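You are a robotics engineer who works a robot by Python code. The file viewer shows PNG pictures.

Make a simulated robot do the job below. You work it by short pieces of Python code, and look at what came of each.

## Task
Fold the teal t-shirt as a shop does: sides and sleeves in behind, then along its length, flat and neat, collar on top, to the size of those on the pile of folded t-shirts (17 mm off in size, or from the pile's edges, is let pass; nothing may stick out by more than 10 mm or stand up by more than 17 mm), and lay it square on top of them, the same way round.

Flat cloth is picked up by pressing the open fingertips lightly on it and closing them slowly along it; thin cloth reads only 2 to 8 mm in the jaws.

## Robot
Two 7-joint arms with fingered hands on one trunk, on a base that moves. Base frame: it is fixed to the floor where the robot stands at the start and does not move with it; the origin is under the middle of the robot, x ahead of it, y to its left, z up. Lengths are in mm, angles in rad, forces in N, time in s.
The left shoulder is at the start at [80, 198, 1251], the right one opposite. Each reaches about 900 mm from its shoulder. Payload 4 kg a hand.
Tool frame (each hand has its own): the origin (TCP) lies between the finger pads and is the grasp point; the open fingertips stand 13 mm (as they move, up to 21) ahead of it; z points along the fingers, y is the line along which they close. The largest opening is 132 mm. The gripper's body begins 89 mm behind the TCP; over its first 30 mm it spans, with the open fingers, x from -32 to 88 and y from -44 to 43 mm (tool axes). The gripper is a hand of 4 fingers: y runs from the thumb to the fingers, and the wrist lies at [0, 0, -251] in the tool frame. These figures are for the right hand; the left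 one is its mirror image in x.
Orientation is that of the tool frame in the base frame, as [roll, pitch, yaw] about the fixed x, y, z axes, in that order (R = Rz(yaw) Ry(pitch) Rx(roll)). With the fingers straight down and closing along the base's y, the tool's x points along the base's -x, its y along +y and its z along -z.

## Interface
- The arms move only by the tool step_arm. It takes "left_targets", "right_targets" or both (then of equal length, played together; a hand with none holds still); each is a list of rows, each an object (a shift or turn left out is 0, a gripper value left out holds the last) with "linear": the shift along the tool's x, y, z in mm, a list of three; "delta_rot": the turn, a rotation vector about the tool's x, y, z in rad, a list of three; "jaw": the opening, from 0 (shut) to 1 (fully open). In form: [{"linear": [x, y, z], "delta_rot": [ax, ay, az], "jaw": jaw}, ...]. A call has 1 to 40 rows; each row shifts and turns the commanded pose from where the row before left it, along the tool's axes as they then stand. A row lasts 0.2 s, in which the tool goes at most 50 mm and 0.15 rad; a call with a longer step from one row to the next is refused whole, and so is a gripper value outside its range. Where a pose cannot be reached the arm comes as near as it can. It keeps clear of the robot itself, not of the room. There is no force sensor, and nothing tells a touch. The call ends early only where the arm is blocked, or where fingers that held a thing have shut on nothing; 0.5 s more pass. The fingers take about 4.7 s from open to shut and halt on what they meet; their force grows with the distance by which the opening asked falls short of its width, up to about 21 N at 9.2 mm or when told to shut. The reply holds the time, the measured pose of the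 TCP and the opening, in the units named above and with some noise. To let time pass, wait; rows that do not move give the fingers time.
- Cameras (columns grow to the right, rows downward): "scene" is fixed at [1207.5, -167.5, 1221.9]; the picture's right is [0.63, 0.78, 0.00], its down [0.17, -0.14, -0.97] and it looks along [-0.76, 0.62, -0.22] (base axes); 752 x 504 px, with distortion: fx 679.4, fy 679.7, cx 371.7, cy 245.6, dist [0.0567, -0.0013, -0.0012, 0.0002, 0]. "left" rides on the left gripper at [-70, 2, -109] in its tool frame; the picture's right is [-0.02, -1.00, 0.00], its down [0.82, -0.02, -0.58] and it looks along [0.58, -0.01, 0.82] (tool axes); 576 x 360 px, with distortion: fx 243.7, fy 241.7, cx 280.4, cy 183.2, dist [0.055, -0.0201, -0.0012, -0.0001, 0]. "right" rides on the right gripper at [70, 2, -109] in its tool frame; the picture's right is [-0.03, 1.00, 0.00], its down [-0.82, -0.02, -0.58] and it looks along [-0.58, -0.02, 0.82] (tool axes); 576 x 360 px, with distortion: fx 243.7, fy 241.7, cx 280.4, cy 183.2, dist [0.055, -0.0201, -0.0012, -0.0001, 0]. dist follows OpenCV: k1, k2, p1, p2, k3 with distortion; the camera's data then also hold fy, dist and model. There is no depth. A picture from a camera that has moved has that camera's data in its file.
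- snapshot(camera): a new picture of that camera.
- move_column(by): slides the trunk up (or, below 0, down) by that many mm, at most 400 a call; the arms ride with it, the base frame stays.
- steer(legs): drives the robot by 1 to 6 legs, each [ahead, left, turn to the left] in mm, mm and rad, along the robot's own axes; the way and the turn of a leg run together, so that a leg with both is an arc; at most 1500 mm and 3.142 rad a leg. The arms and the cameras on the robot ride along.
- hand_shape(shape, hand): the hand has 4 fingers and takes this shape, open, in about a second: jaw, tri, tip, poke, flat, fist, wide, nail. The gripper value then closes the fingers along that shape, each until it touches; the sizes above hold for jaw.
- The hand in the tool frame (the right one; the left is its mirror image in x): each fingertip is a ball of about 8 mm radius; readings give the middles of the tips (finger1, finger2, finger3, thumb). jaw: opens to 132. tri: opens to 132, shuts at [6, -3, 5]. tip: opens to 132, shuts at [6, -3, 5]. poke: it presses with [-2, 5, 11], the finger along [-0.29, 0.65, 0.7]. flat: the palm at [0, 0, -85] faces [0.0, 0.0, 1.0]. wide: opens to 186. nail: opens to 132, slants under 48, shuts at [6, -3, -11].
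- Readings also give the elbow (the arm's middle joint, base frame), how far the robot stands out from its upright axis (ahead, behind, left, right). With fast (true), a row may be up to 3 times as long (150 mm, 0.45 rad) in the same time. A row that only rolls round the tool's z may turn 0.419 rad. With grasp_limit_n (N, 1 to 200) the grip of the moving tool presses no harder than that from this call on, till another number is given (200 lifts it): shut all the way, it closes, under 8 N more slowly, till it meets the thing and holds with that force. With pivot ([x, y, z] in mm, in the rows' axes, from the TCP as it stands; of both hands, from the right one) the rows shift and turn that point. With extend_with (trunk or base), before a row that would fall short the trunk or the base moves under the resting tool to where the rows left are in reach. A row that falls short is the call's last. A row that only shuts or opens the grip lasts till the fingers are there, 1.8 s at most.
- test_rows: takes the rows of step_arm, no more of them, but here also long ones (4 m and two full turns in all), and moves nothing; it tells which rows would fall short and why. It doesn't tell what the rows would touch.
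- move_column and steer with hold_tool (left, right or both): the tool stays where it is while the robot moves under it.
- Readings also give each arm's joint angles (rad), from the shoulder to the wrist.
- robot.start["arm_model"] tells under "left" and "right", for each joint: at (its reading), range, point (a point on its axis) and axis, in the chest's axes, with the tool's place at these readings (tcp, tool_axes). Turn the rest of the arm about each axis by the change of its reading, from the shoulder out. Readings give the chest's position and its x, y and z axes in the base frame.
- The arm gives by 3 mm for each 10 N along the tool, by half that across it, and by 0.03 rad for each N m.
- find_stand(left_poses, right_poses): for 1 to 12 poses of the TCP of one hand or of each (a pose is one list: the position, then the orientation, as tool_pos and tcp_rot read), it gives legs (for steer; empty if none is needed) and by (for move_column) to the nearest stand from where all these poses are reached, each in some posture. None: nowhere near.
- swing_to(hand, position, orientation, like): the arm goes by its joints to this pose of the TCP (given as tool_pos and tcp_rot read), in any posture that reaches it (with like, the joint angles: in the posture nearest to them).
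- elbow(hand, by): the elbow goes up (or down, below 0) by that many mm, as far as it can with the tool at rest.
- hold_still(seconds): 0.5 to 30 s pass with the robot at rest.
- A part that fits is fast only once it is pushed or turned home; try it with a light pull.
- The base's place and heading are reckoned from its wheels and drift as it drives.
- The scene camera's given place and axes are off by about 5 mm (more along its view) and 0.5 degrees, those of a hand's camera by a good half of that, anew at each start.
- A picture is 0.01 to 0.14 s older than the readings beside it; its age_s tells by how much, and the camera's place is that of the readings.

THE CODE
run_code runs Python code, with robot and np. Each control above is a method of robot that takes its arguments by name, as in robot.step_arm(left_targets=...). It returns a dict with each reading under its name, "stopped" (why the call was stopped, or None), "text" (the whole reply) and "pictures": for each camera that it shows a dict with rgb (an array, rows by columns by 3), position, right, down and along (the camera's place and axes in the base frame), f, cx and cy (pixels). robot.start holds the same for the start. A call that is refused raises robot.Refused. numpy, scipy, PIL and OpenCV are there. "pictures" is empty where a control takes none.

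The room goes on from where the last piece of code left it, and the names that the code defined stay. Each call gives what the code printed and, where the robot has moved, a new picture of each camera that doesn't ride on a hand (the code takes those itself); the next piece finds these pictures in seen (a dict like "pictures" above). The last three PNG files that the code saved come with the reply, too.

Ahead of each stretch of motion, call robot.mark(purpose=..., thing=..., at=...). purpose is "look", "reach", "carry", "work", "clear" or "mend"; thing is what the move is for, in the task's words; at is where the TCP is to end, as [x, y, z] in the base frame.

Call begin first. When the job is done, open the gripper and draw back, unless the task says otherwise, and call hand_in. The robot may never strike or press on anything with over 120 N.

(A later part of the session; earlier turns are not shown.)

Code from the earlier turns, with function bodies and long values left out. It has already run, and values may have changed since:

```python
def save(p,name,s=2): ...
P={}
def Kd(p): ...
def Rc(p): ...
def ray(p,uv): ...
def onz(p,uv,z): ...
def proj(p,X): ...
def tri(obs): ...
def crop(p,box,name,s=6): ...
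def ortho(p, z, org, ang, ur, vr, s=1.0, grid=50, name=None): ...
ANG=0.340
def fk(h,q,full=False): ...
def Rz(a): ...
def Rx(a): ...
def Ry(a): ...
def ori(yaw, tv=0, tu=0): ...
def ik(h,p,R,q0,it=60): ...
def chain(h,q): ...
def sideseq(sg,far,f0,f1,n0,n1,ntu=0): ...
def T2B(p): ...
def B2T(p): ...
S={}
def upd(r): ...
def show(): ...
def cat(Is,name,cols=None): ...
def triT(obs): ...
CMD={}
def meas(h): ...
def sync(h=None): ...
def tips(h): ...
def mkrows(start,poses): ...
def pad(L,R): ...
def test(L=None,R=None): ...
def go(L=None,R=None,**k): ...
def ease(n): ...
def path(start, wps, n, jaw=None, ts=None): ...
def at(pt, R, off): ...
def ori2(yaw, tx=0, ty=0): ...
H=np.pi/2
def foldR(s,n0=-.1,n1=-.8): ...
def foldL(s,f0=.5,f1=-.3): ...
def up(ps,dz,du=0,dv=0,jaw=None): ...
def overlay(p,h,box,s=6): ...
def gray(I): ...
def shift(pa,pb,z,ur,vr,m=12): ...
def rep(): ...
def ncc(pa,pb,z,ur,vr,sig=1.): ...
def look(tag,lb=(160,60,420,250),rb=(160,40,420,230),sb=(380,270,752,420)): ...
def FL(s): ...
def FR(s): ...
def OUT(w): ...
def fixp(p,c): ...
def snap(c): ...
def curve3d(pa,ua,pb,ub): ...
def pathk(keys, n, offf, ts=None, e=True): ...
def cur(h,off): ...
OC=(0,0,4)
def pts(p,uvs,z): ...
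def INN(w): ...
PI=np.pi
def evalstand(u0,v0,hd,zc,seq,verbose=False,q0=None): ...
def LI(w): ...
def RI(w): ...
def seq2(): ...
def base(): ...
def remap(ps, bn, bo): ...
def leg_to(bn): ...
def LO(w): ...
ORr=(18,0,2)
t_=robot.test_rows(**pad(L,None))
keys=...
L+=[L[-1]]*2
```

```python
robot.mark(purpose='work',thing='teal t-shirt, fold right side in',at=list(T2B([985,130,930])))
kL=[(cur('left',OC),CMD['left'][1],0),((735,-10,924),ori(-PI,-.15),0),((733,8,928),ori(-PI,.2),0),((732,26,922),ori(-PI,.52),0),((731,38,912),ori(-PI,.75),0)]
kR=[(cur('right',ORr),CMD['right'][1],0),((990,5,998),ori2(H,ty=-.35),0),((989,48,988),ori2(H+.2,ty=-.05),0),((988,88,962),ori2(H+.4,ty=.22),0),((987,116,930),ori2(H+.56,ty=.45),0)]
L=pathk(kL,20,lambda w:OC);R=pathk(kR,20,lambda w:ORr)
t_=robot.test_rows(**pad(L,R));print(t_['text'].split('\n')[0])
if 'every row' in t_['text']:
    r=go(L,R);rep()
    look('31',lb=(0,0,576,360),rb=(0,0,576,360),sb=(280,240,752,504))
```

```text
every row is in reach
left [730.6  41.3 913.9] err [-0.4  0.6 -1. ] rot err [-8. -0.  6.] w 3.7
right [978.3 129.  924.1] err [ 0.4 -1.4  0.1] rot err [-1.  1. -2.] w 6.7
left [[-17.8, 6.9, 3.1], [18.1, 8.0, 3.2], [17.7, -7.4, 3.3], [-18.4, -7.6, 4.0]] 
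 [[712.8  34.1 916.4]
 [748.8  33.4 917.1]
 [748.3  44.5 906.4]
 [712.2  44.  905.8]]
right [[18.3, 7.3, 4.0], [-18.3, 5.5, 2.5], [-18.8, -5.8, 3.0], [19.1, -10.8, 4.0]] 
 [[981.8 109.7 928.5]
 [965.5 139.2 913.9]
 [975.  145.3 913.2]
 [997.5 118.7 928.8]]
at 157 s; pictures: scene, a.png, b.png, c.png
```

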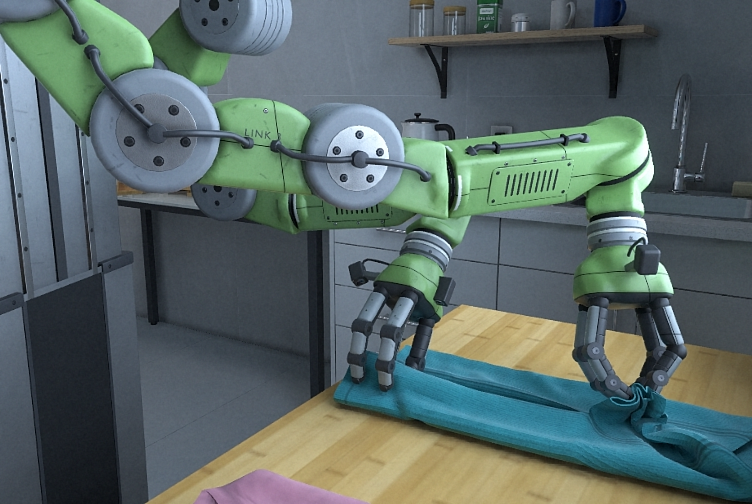

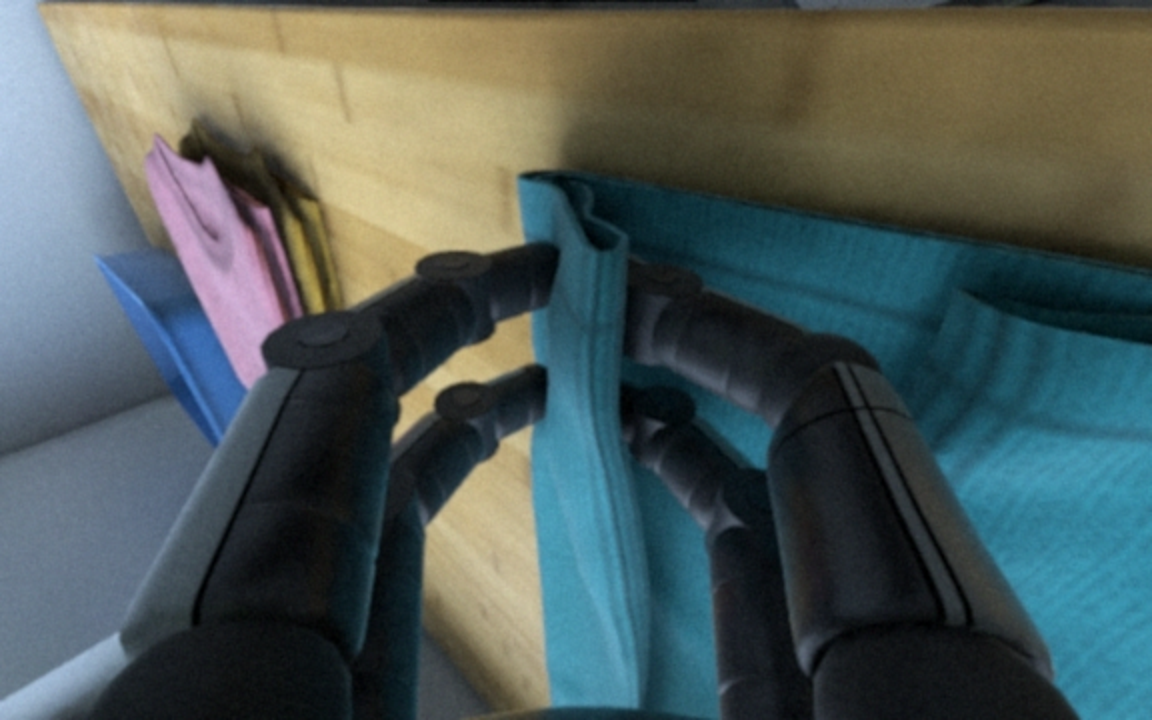

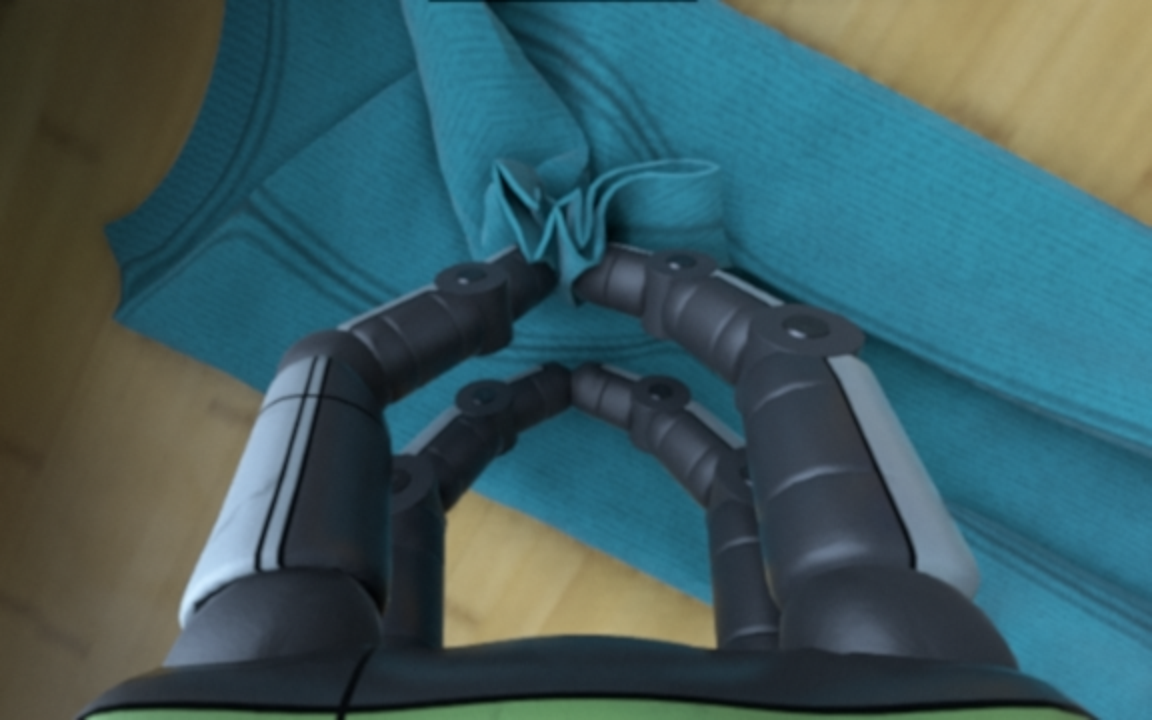

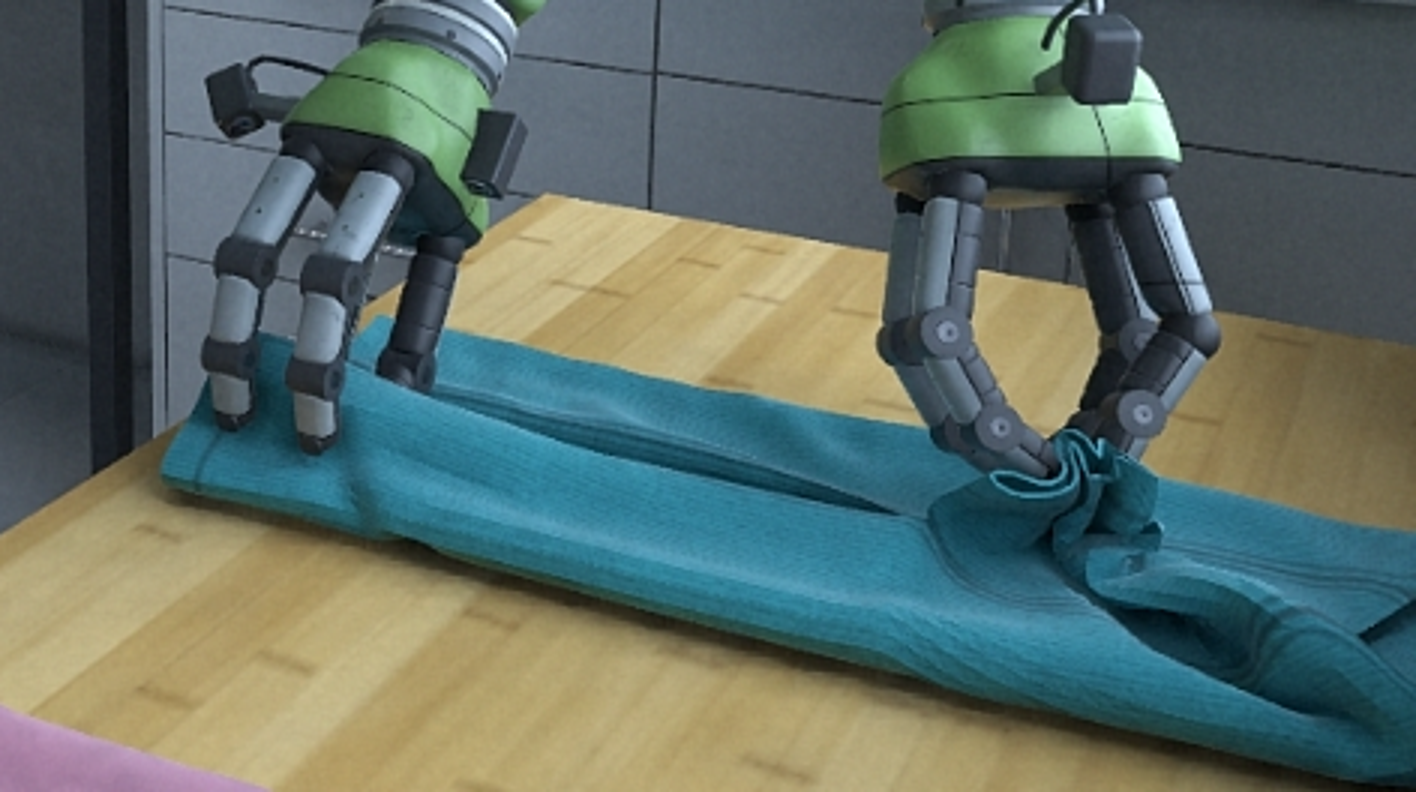

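```python
cat([ortho(P['r31'],895,(0,0),ANG,(660,1160),(-40,240),s=2,grid=20),ortho(P['s31'],888,(0,0),ANG,(660,1160),(-40,240),s=2,grid=20),ortho(P['l31'],895,(0,0),ANG,(660,1160),(-40,240),s=2,grid=20)],'a.png')
crop(P['s31'],(560,360,752,504),'b.png',7)
print('right fold r31',pts(P['r31'],[(362,1),(470,57),(574,112)],896),'left fold',pts(P['r31'],[(58,159),(130,193),(238,246),(354,301)],895))
print('right fold l31',pts(P['l31'],[(259,89),(263,160),(266,230),(275,350)],897))
print('hem corner',triT([(P['l31'],(259,88.5)),(P['s31'],(334,396))]))
```

```text
right fold r31 [[988.8  26.8]
 [918.8  20.3]
 [847.3  14.3]] left fold [[1102.9  198.7]
 [1055.5  196.1]
 [ 977.3  192.8]
 [ 887.6  186.4]]
right fold l31 [[ 698.9    4.7]
 [ 745.1    7.1]
 [ 812.     9.6]
 [1017.9   25.1]]
hem corner (array([695.4,   2.7, 897.7]), [3.9, 3.9])
at 157 s; pictures: a.png, b.png
```

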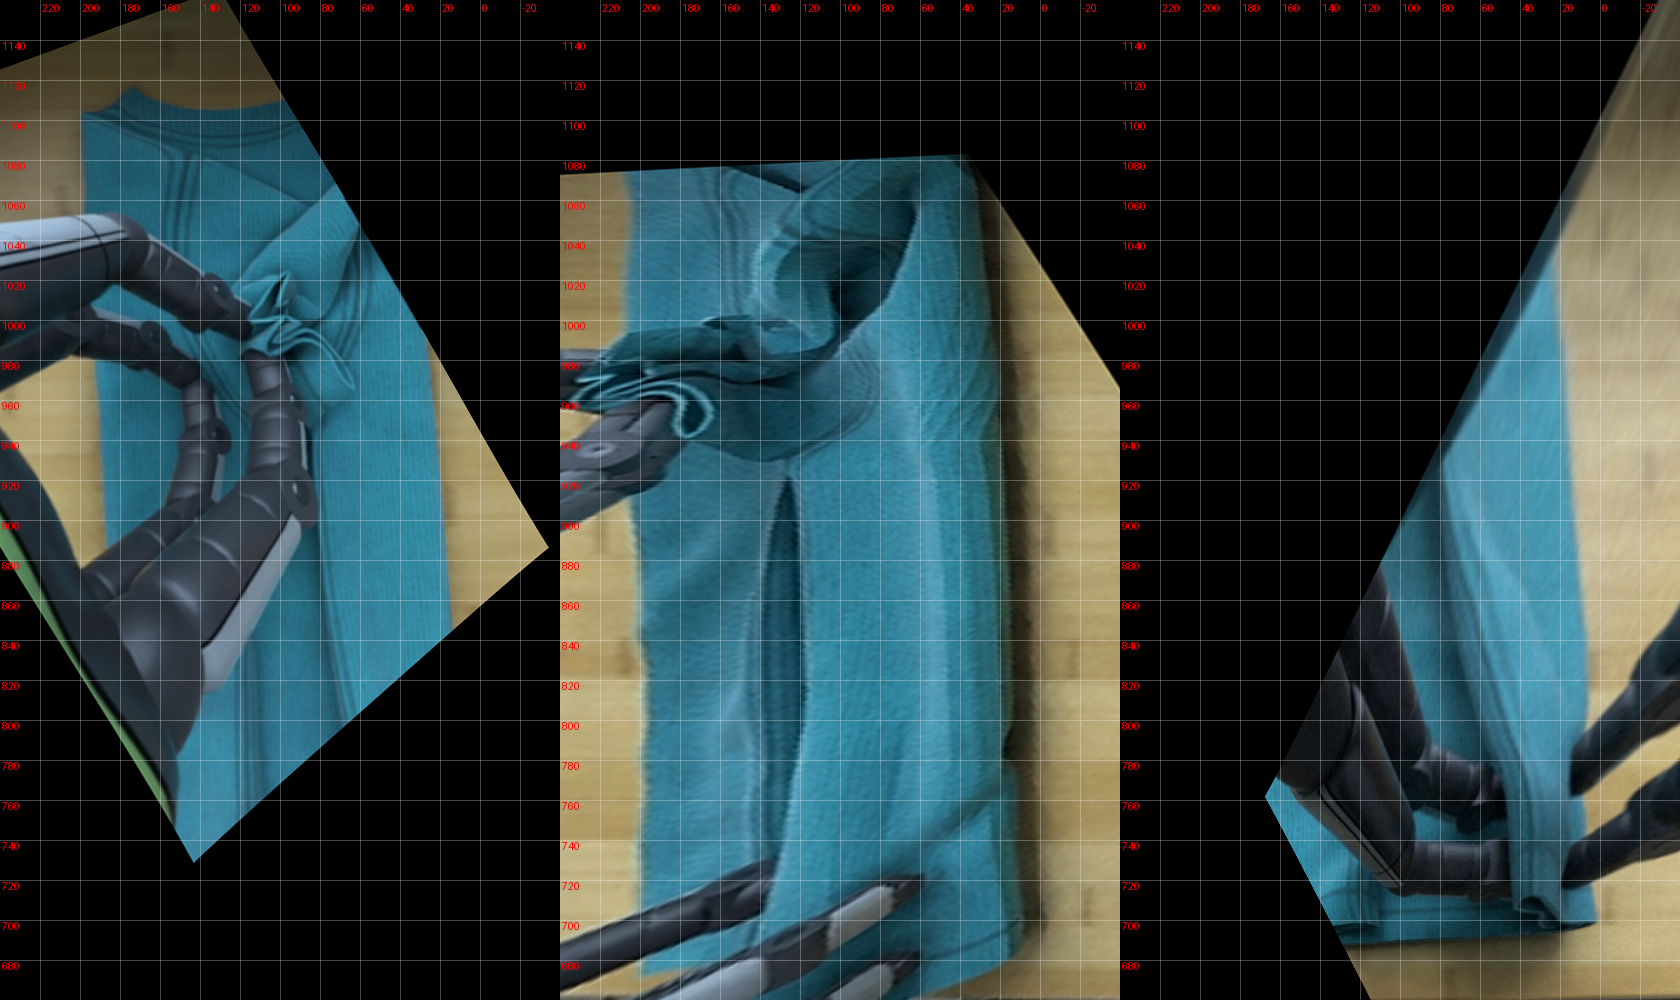

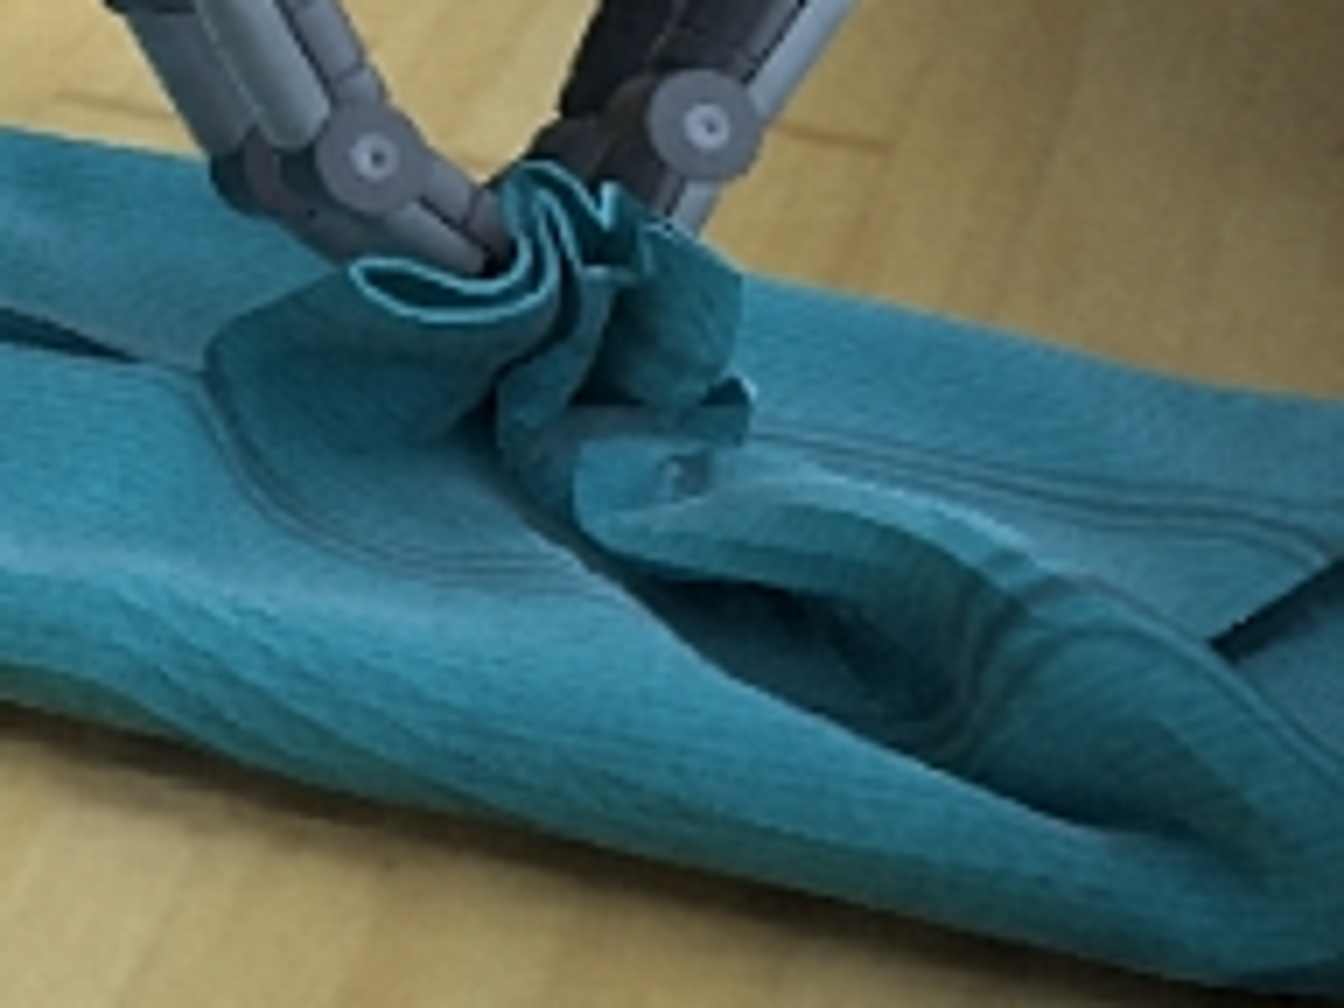

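```python
robot.mark(purpose='clear',thing='teal t-shirt, right side',at=list(T2B([731,110,965])))
def LIN(w):return(0,-(w/2+8),4)
p0=cur('left',LIN(0));R0=CMD['left'][1]
kL=[(p0,R0,0),(p0+[0,3,0],R0,20),(p0+[0,16,2],R0,28),(p0+[0,48,9],ori(-PI,.68),28),(p0+[0,70,42],ori(-PI,.55),28)]
L=pathk(kL,20,LIN,e=False)
q0=cur('right',ORr);Q0=CMD['right'][1]
kR=[(q0,Q0,0),(q0+[5,-5,-1],Q0,18),(q0+[8,-2,0],Q0,44),(q0+[10,0,22],ori2(H+.5,ty=.35),60),(q0+[10,-25,62],ori2(H+.3,ty=.15),60)]
R=pathk(kR,20,lambda w:ORr,e=False)
t_=robot.test_rows(**pad(L,R));print(t_['text'].split('\n')[0])
if 'every row' in t_['text']:
    r=go(L,R);rep()
    look('32',lb=(0,0,576,360),rb=(0,0,576,360),sb=(280,240,752,504))
```

```text
every row is in reach
left [731.2  97.5 963. ] err [ 0.2  0.4 -0.5] rot err [-4. -2.  2.] w 27.0
right [992.7 106.6 991.3] err [ 1.  -1.7  0. ] rot err [ 3. -1.  4.] w 59.2
left [[-17.2, 22.6, 4.4], [17.7, 21.7, 5.0], [17.9, -22.2, 4.8], [-18.0, -21.7, 5.1]] 
 [[714.   76.  971.1]
 [748.9  76.5 970.2]
 [749.1 113.9 947.3]
 [713.2 113.3 947.2]]
right [[17.4, 36.8, 5.0], [-18.2, 37.2, 5.0], [-17.7, -38.0, 5.1], [17.7, -38.1, 4.7]] 
 [[ 962.9   78.4  988.8]
 [ 952.   111.9  983.6]
 [1023.9  133.9  983.7]
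 [1034.5  100.6  989.3]]
at 161 s; pictures: scene, a.png, b.png, c.png
```

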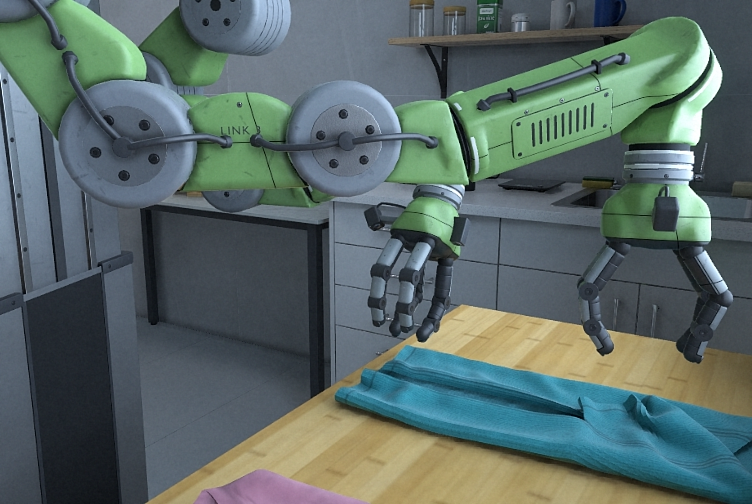

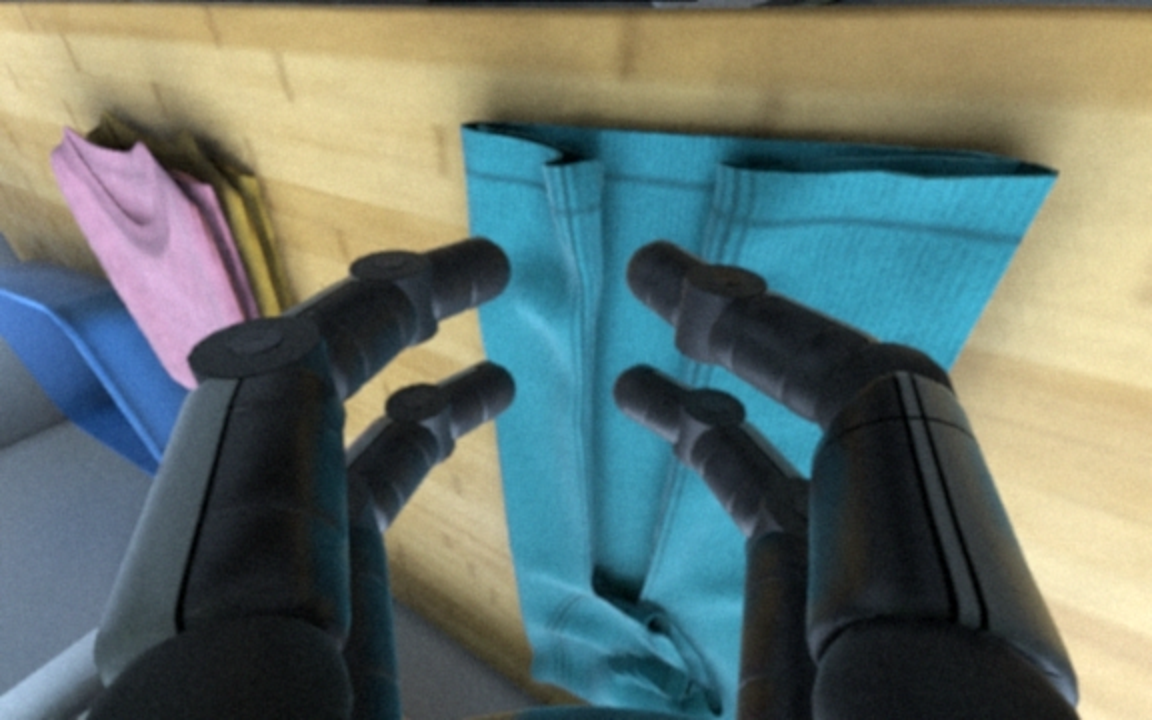

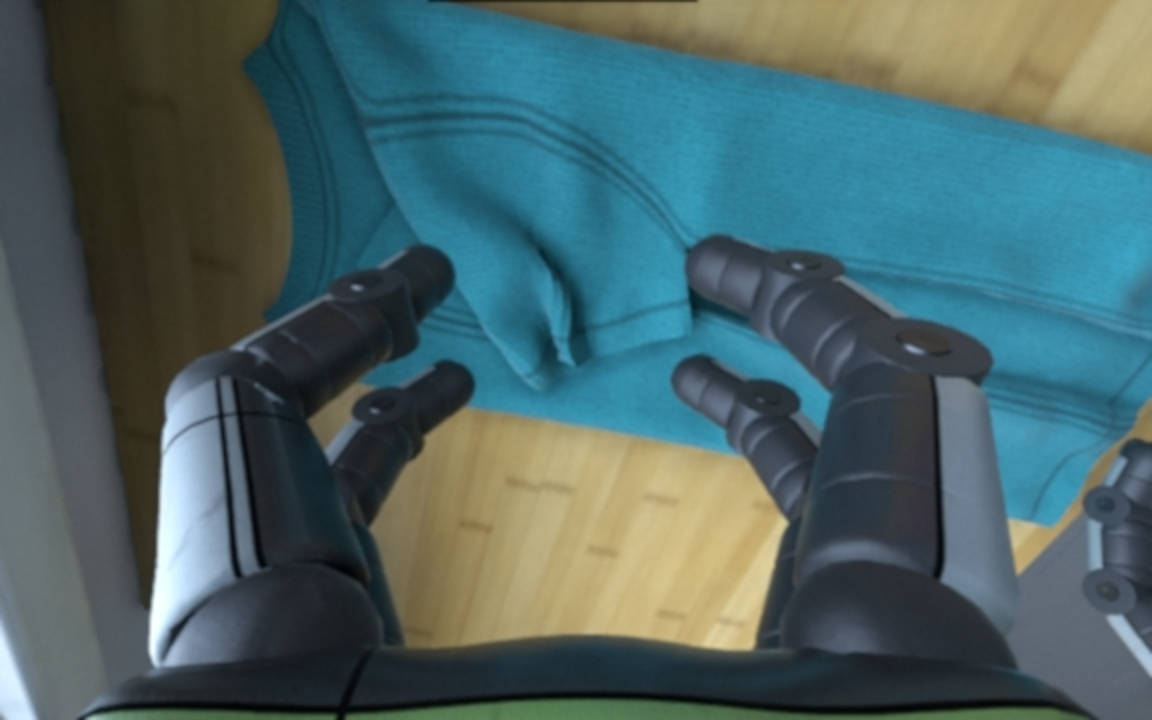

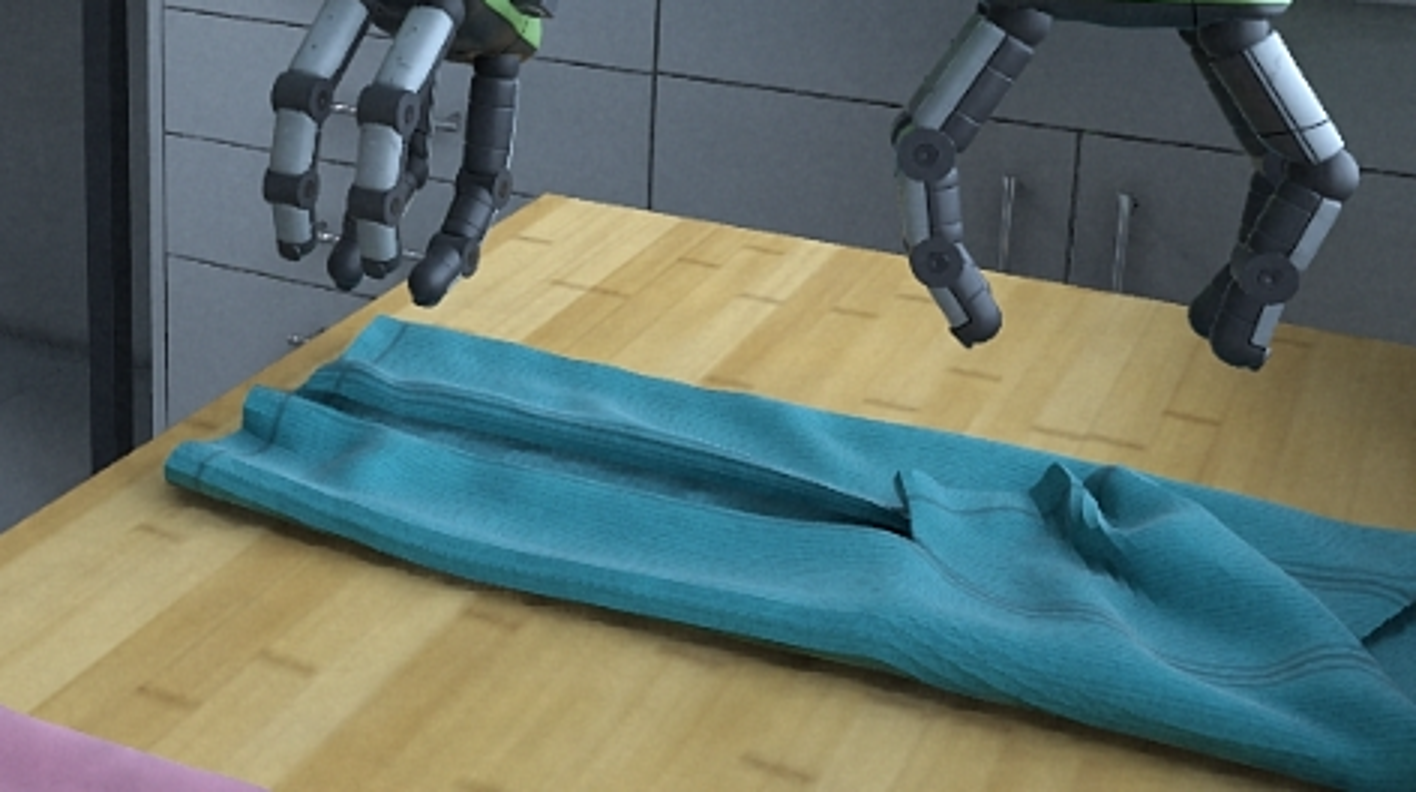

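```python
cat([ortho(P['r32'],898,(0,0),ANG,(660,1160),(-40,240),s=2,grid=20),ortho(P['l32'],895,(0,0),ANG,(660,1160),(-40,240),s=2,grid=20)],'a.png')
crop(P['s32'],(560,370,752,504),'b.png',7);crop(P['r32'],(160,30,380,220),'c.png',5)
print('pleat end',triT([(P['r32'],(291,182)),(P['s32'],(632,394))]))
print('tip',triT([(P['r32'],(270,195)),(P['s32'],(650,395.5))]))
print('low corner',triT([(P['r32'],(345,167)),(P['s32'],(579.5,397.5))]))
print('armhole top',triT([(P['r32'],(183,62)),(P['s32'],(741,459))]))
print('hem corners',triT([(P['l32'],(230.5,62.5)),(P['s32'],(335,393))]),triT([(P['l32'],(529,86.5)),(P['r32'],(524,263))]),triT([(P['l32'],(529,86.5)),(P['l30'],(537.5,52))]))
```

```text
pleat end (array([970.7, 150.2, 909.5]), [2.5, 2.5])
tip (array([984.9, 172.6, 902.7]), [2.5, 2.5])
low corner (array([925. , 125.3, 902.5]), [3.9, 3.9])
armhole top (array([1075.1,   78.6,  904.9]), [3.4, 3.4])
hem corners (array([693.6,   7.1, 898.8]), [3.8, 3.8]) (array([688.8, 184.6, 895.6]), [1.9, 1.9]) (array([689.2, 185.7, 899.5]), [0.5, 0.5])
at 161 s; pictures: a.png, b.png, c.png
```

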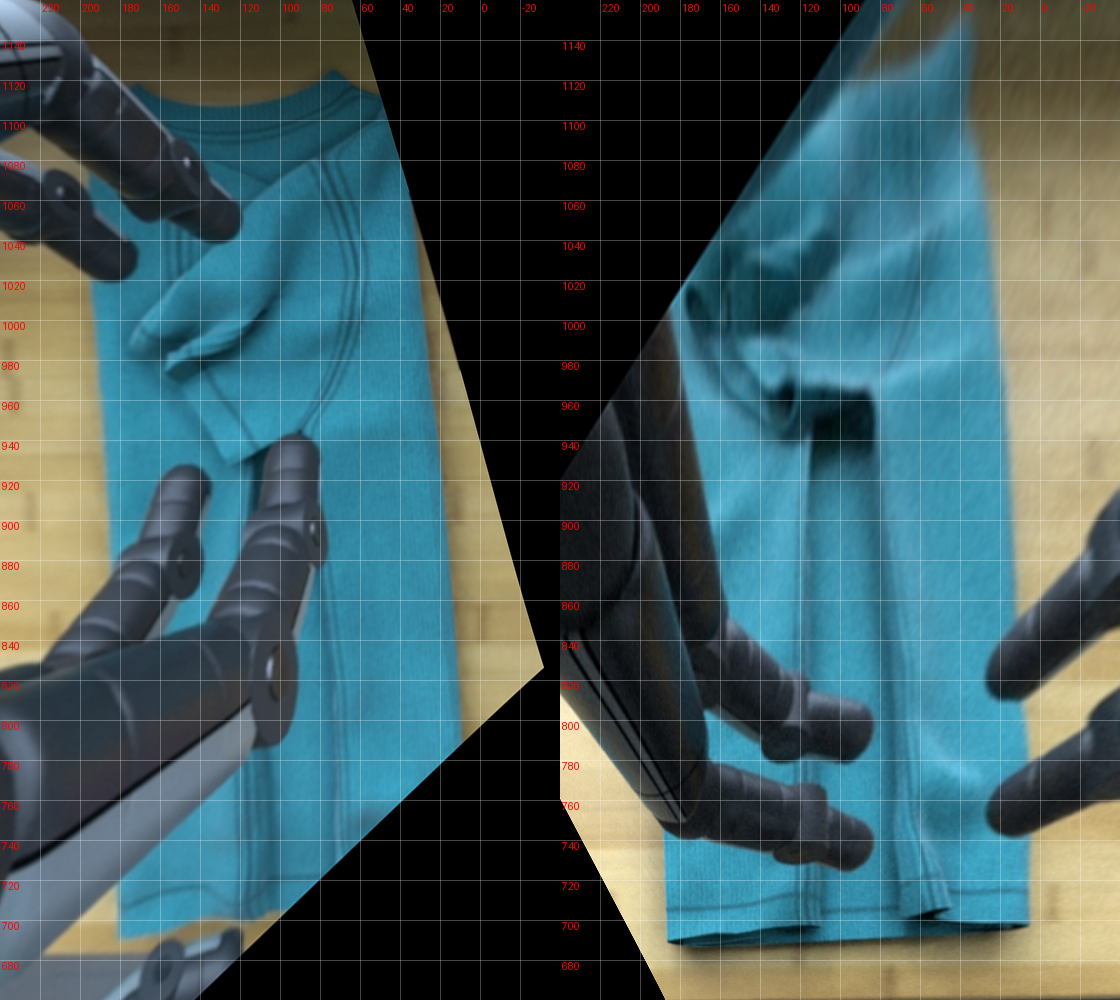

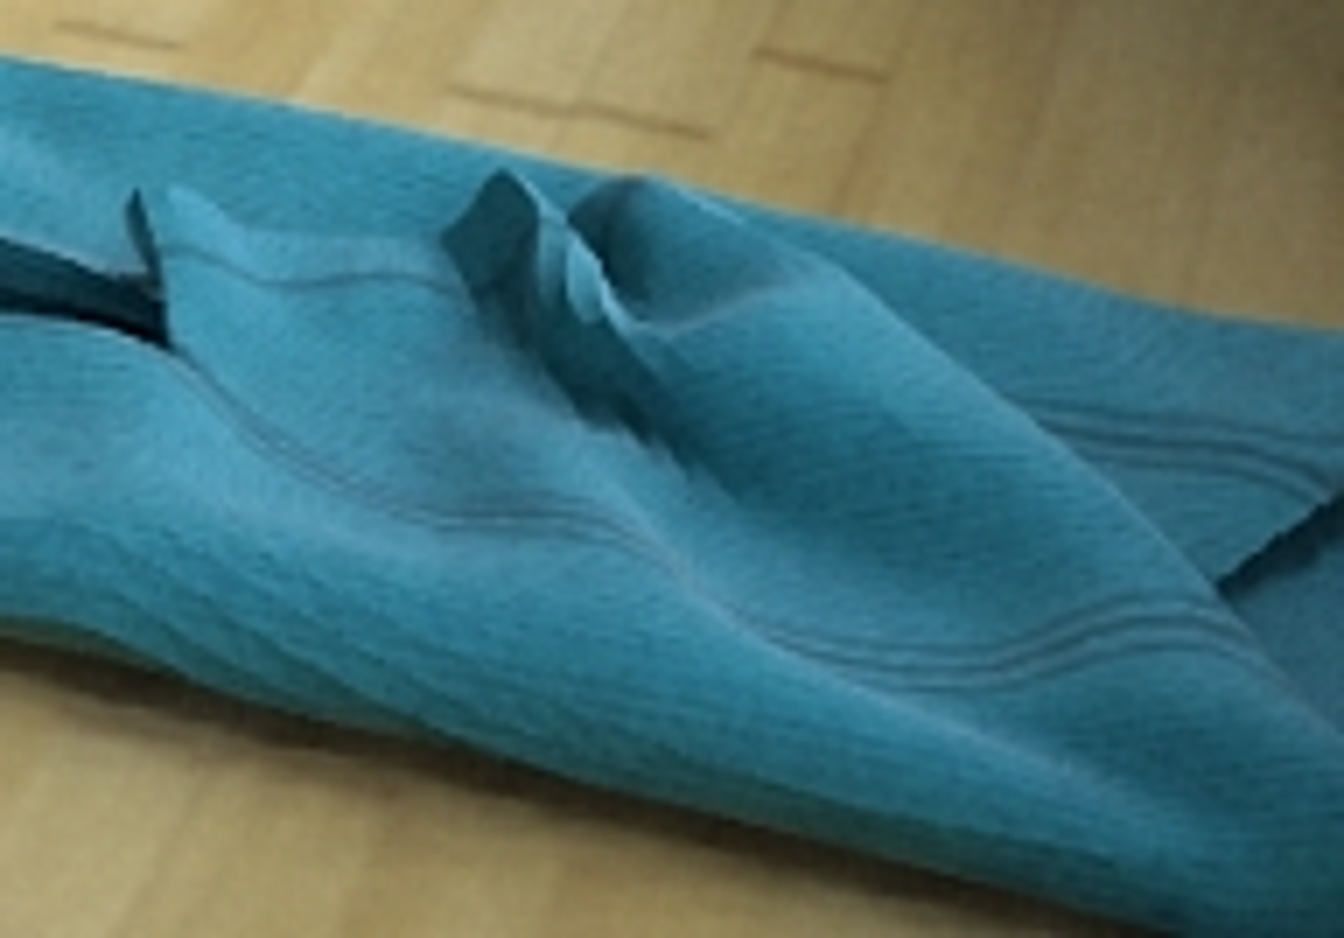

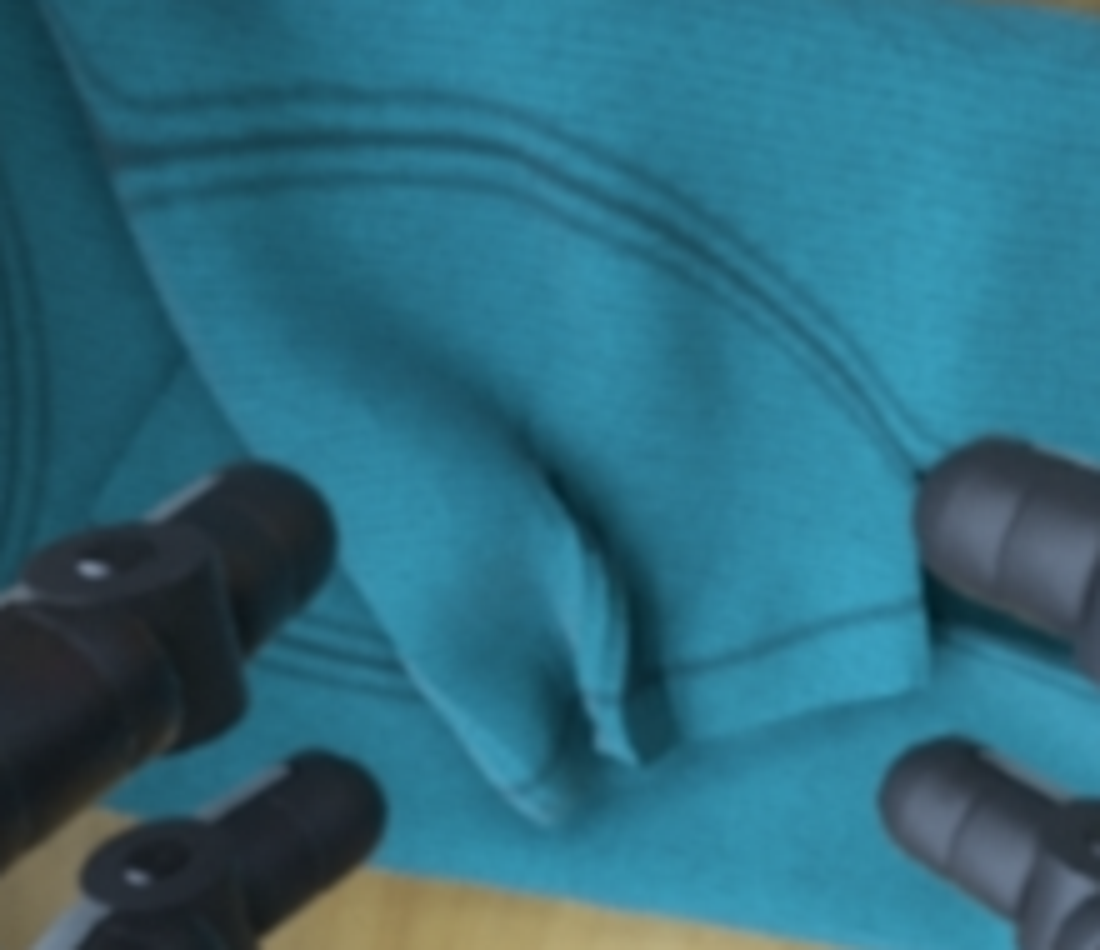

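```python
sync()
robot.mark(purpose='work',thing='teal t-shirt, smooth the right sleeve flat',at=list(T2B([997,132,903])))
RS=ori(H+.6)
def RN(w):return(0,w/2+8,5)   # right hand at yaw H: near tips
pn=np.array([968,112,897.])
kR=[(cur('right',RN(60)),CMD['right'][1],60),(pn+[0,0,30],RS,32),(pn,RS,32)]
R=pathk(kR,13,RN,ts=[0,.62,1])
t_=robot.test_rows(**pad(None,R+[at(pn,RS,RN(56))]));print(t_['text'].split('\n')[0])
if 'every row' in t_['text']:
    r=go(None,R);rep()
    d=S['right_tool_pos'][2]-CMD['right'][0][2];print(d);pn[2]+=d-2.2
    P['r33a']=snap('right')
    R=[at(pn,RS,RN(w))+(w,) for w in np.linspace(36,58,7)]
    r=go(None,R);rep()
    look('33',lb=(0,0,576,360),rb=(100,0,480,280),sb=(500,340,752,504));crop(P['r33a'],(100,0,480,280),'a.png',2)
```

```text
every row is in reach
right [987.9 125.3 904.6] err [ 0.1 -0.2  2.6] rot err [-4. -2. -4.] w 32.6
left [[-17.2, 22.6, 4.4], [17.7, 21.7, 5.0], [17.9, -22.2, 4.8], [-18.0, -21.7, 5.1]] 
 [[713.6  76.  970.8]
 [748.5  76.5 969.9]
 [748.7 114.  947. ]
 [712.8 113.3 946.9]]
right [[18.4, 24.2, 4.9], [-19.1, 24.0, 4.6], [-18.3, -24.4, 4.9], [17.8, -24.6, 5.1]] 
 [[ 978.2   96.5  899.8]
 [ 957.4  127.6  899.9]
 [ 997.9  154.1  899.6]
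 [1018.3  124.4  899.6]]
2.6000000000000227
right [997.9 132.5 902.5] err [-0.6 -0.4  0.1] rot err [-5.  1. -4.] w 35.5
left [[-17.2, 22.6, 4.4], [17.7, 21.7, 5.0], [17.9, -22.2, 4.8], [-18.0, -21.7, 5.1]] 
 [[713.9  76.1 970.8]
 [748.8  76.7 969.9]
 [748.9 114.1 947. ]
 [713.  113.4 946.9]]
right [[17.6, 14.3, -0.3], [-17.9, 14.7, -0.1], [-17.5, -14.2, -0.6], [19.2, -19.6, 1.5]] 
 [[ 996.   109.9  902.9]
 [ 975.7  139.1  902.6]
 [ 999.8  155.   903. ]
 [1024.9  127.6  901. ]]
at 167 s; pictures: scene, b.png, c.png, a.png
```

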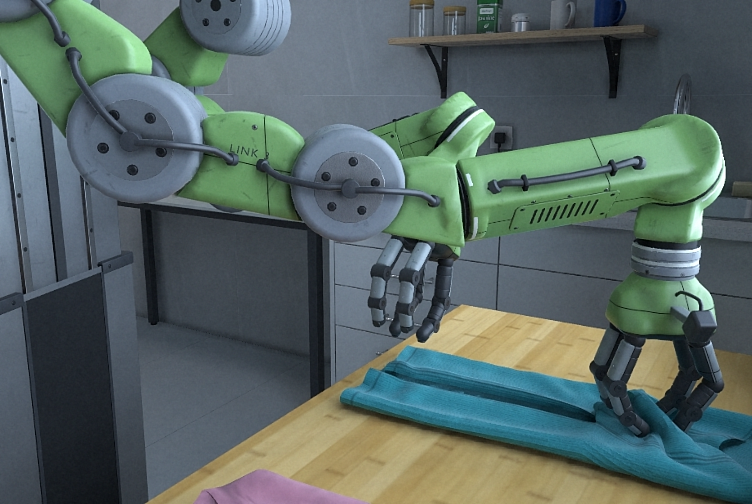

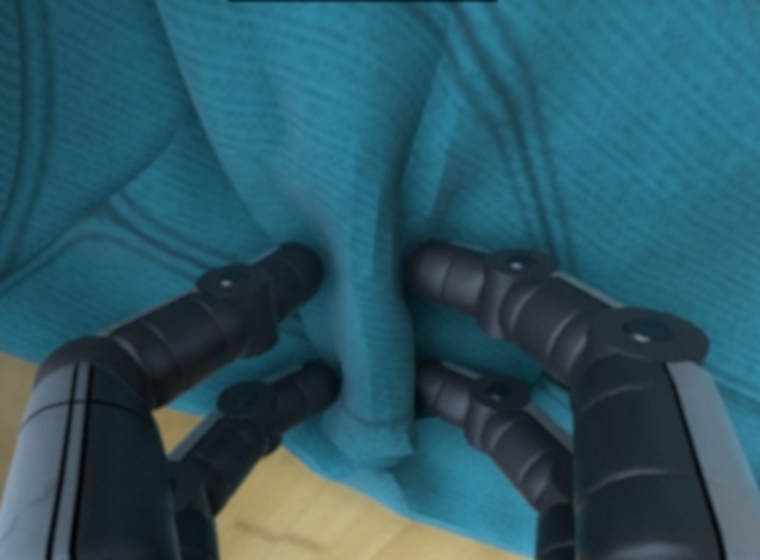

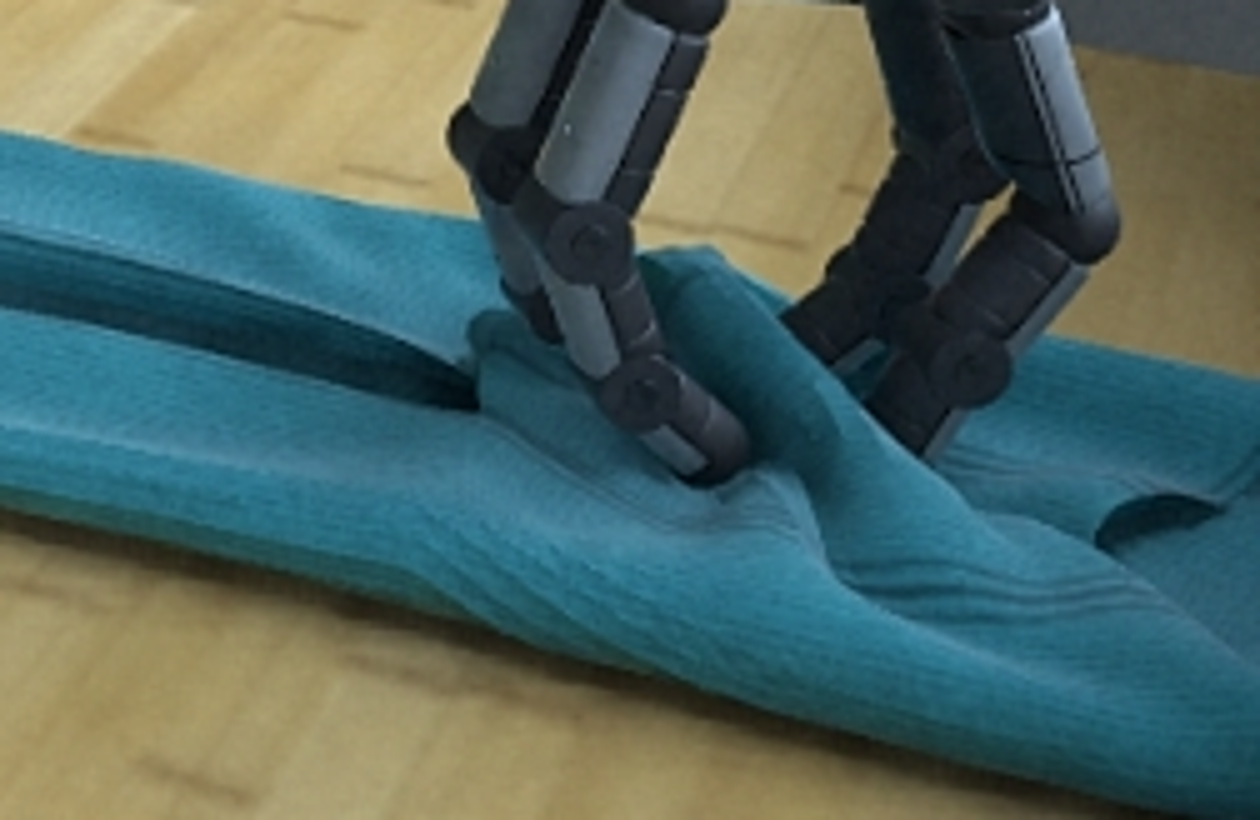

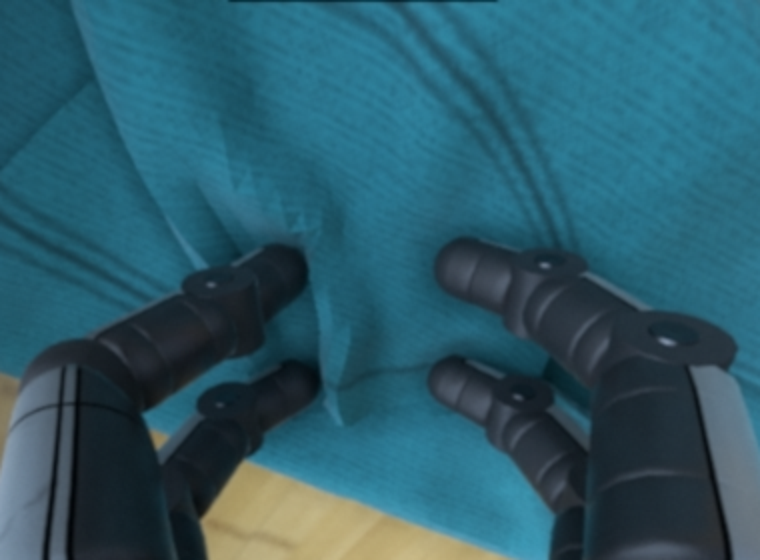

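```python
snap('right');print(S['right_fingertips'],S['right_width'],S['t'])
robot.mark(purpose='mend',thing='teal t-shirt, spread the right sleeve flat',at=list(T2B(CMD['right'][0])))
r=go(None,[CMD['right']+(64,)]*2);rep()
look('34',lb=(0,0,576,360),rb=(100,0,480,280),sb=(500,340,752,504))
```

```text
[[17.6, 14.3, -0.3], [-17.9, 14.7, -0.1], [-17.5, -14.2, -0.6], [19.2, -19.6, 1.5]] 35.5 166.5
right [997.8 131.7 902.6] err [-0.7 -1.2  0.2] rot err [-6.  2. -4.] w 44.8
left [[-17.2, 22.6, 4.4], [17.7, 21.7, 5.0], [17.9, -22.2, 4.8], [-18.0, -21.7, 5.1]] 
 [[713.7  76.  970.8]
 [748.6  76.5 969.9]
 [748.8 113.9 947. ]
 [712.9 113.3 946.9]]
right [[17.7, 23.5, 3.3], [-17.7, 25.1, 2.8], [-18.0, -24.6, 3.7], [17.7, -28.8, 2.9]] 
 [[ 988.3  103.8  899.5]
 [ 967.1  132.2  899.9]
 [1008.1  160.4  898.7]
 [1031.6  133.2  899.6]]
at 169 s; pictures: scene, a.png, b.png, c.png
```

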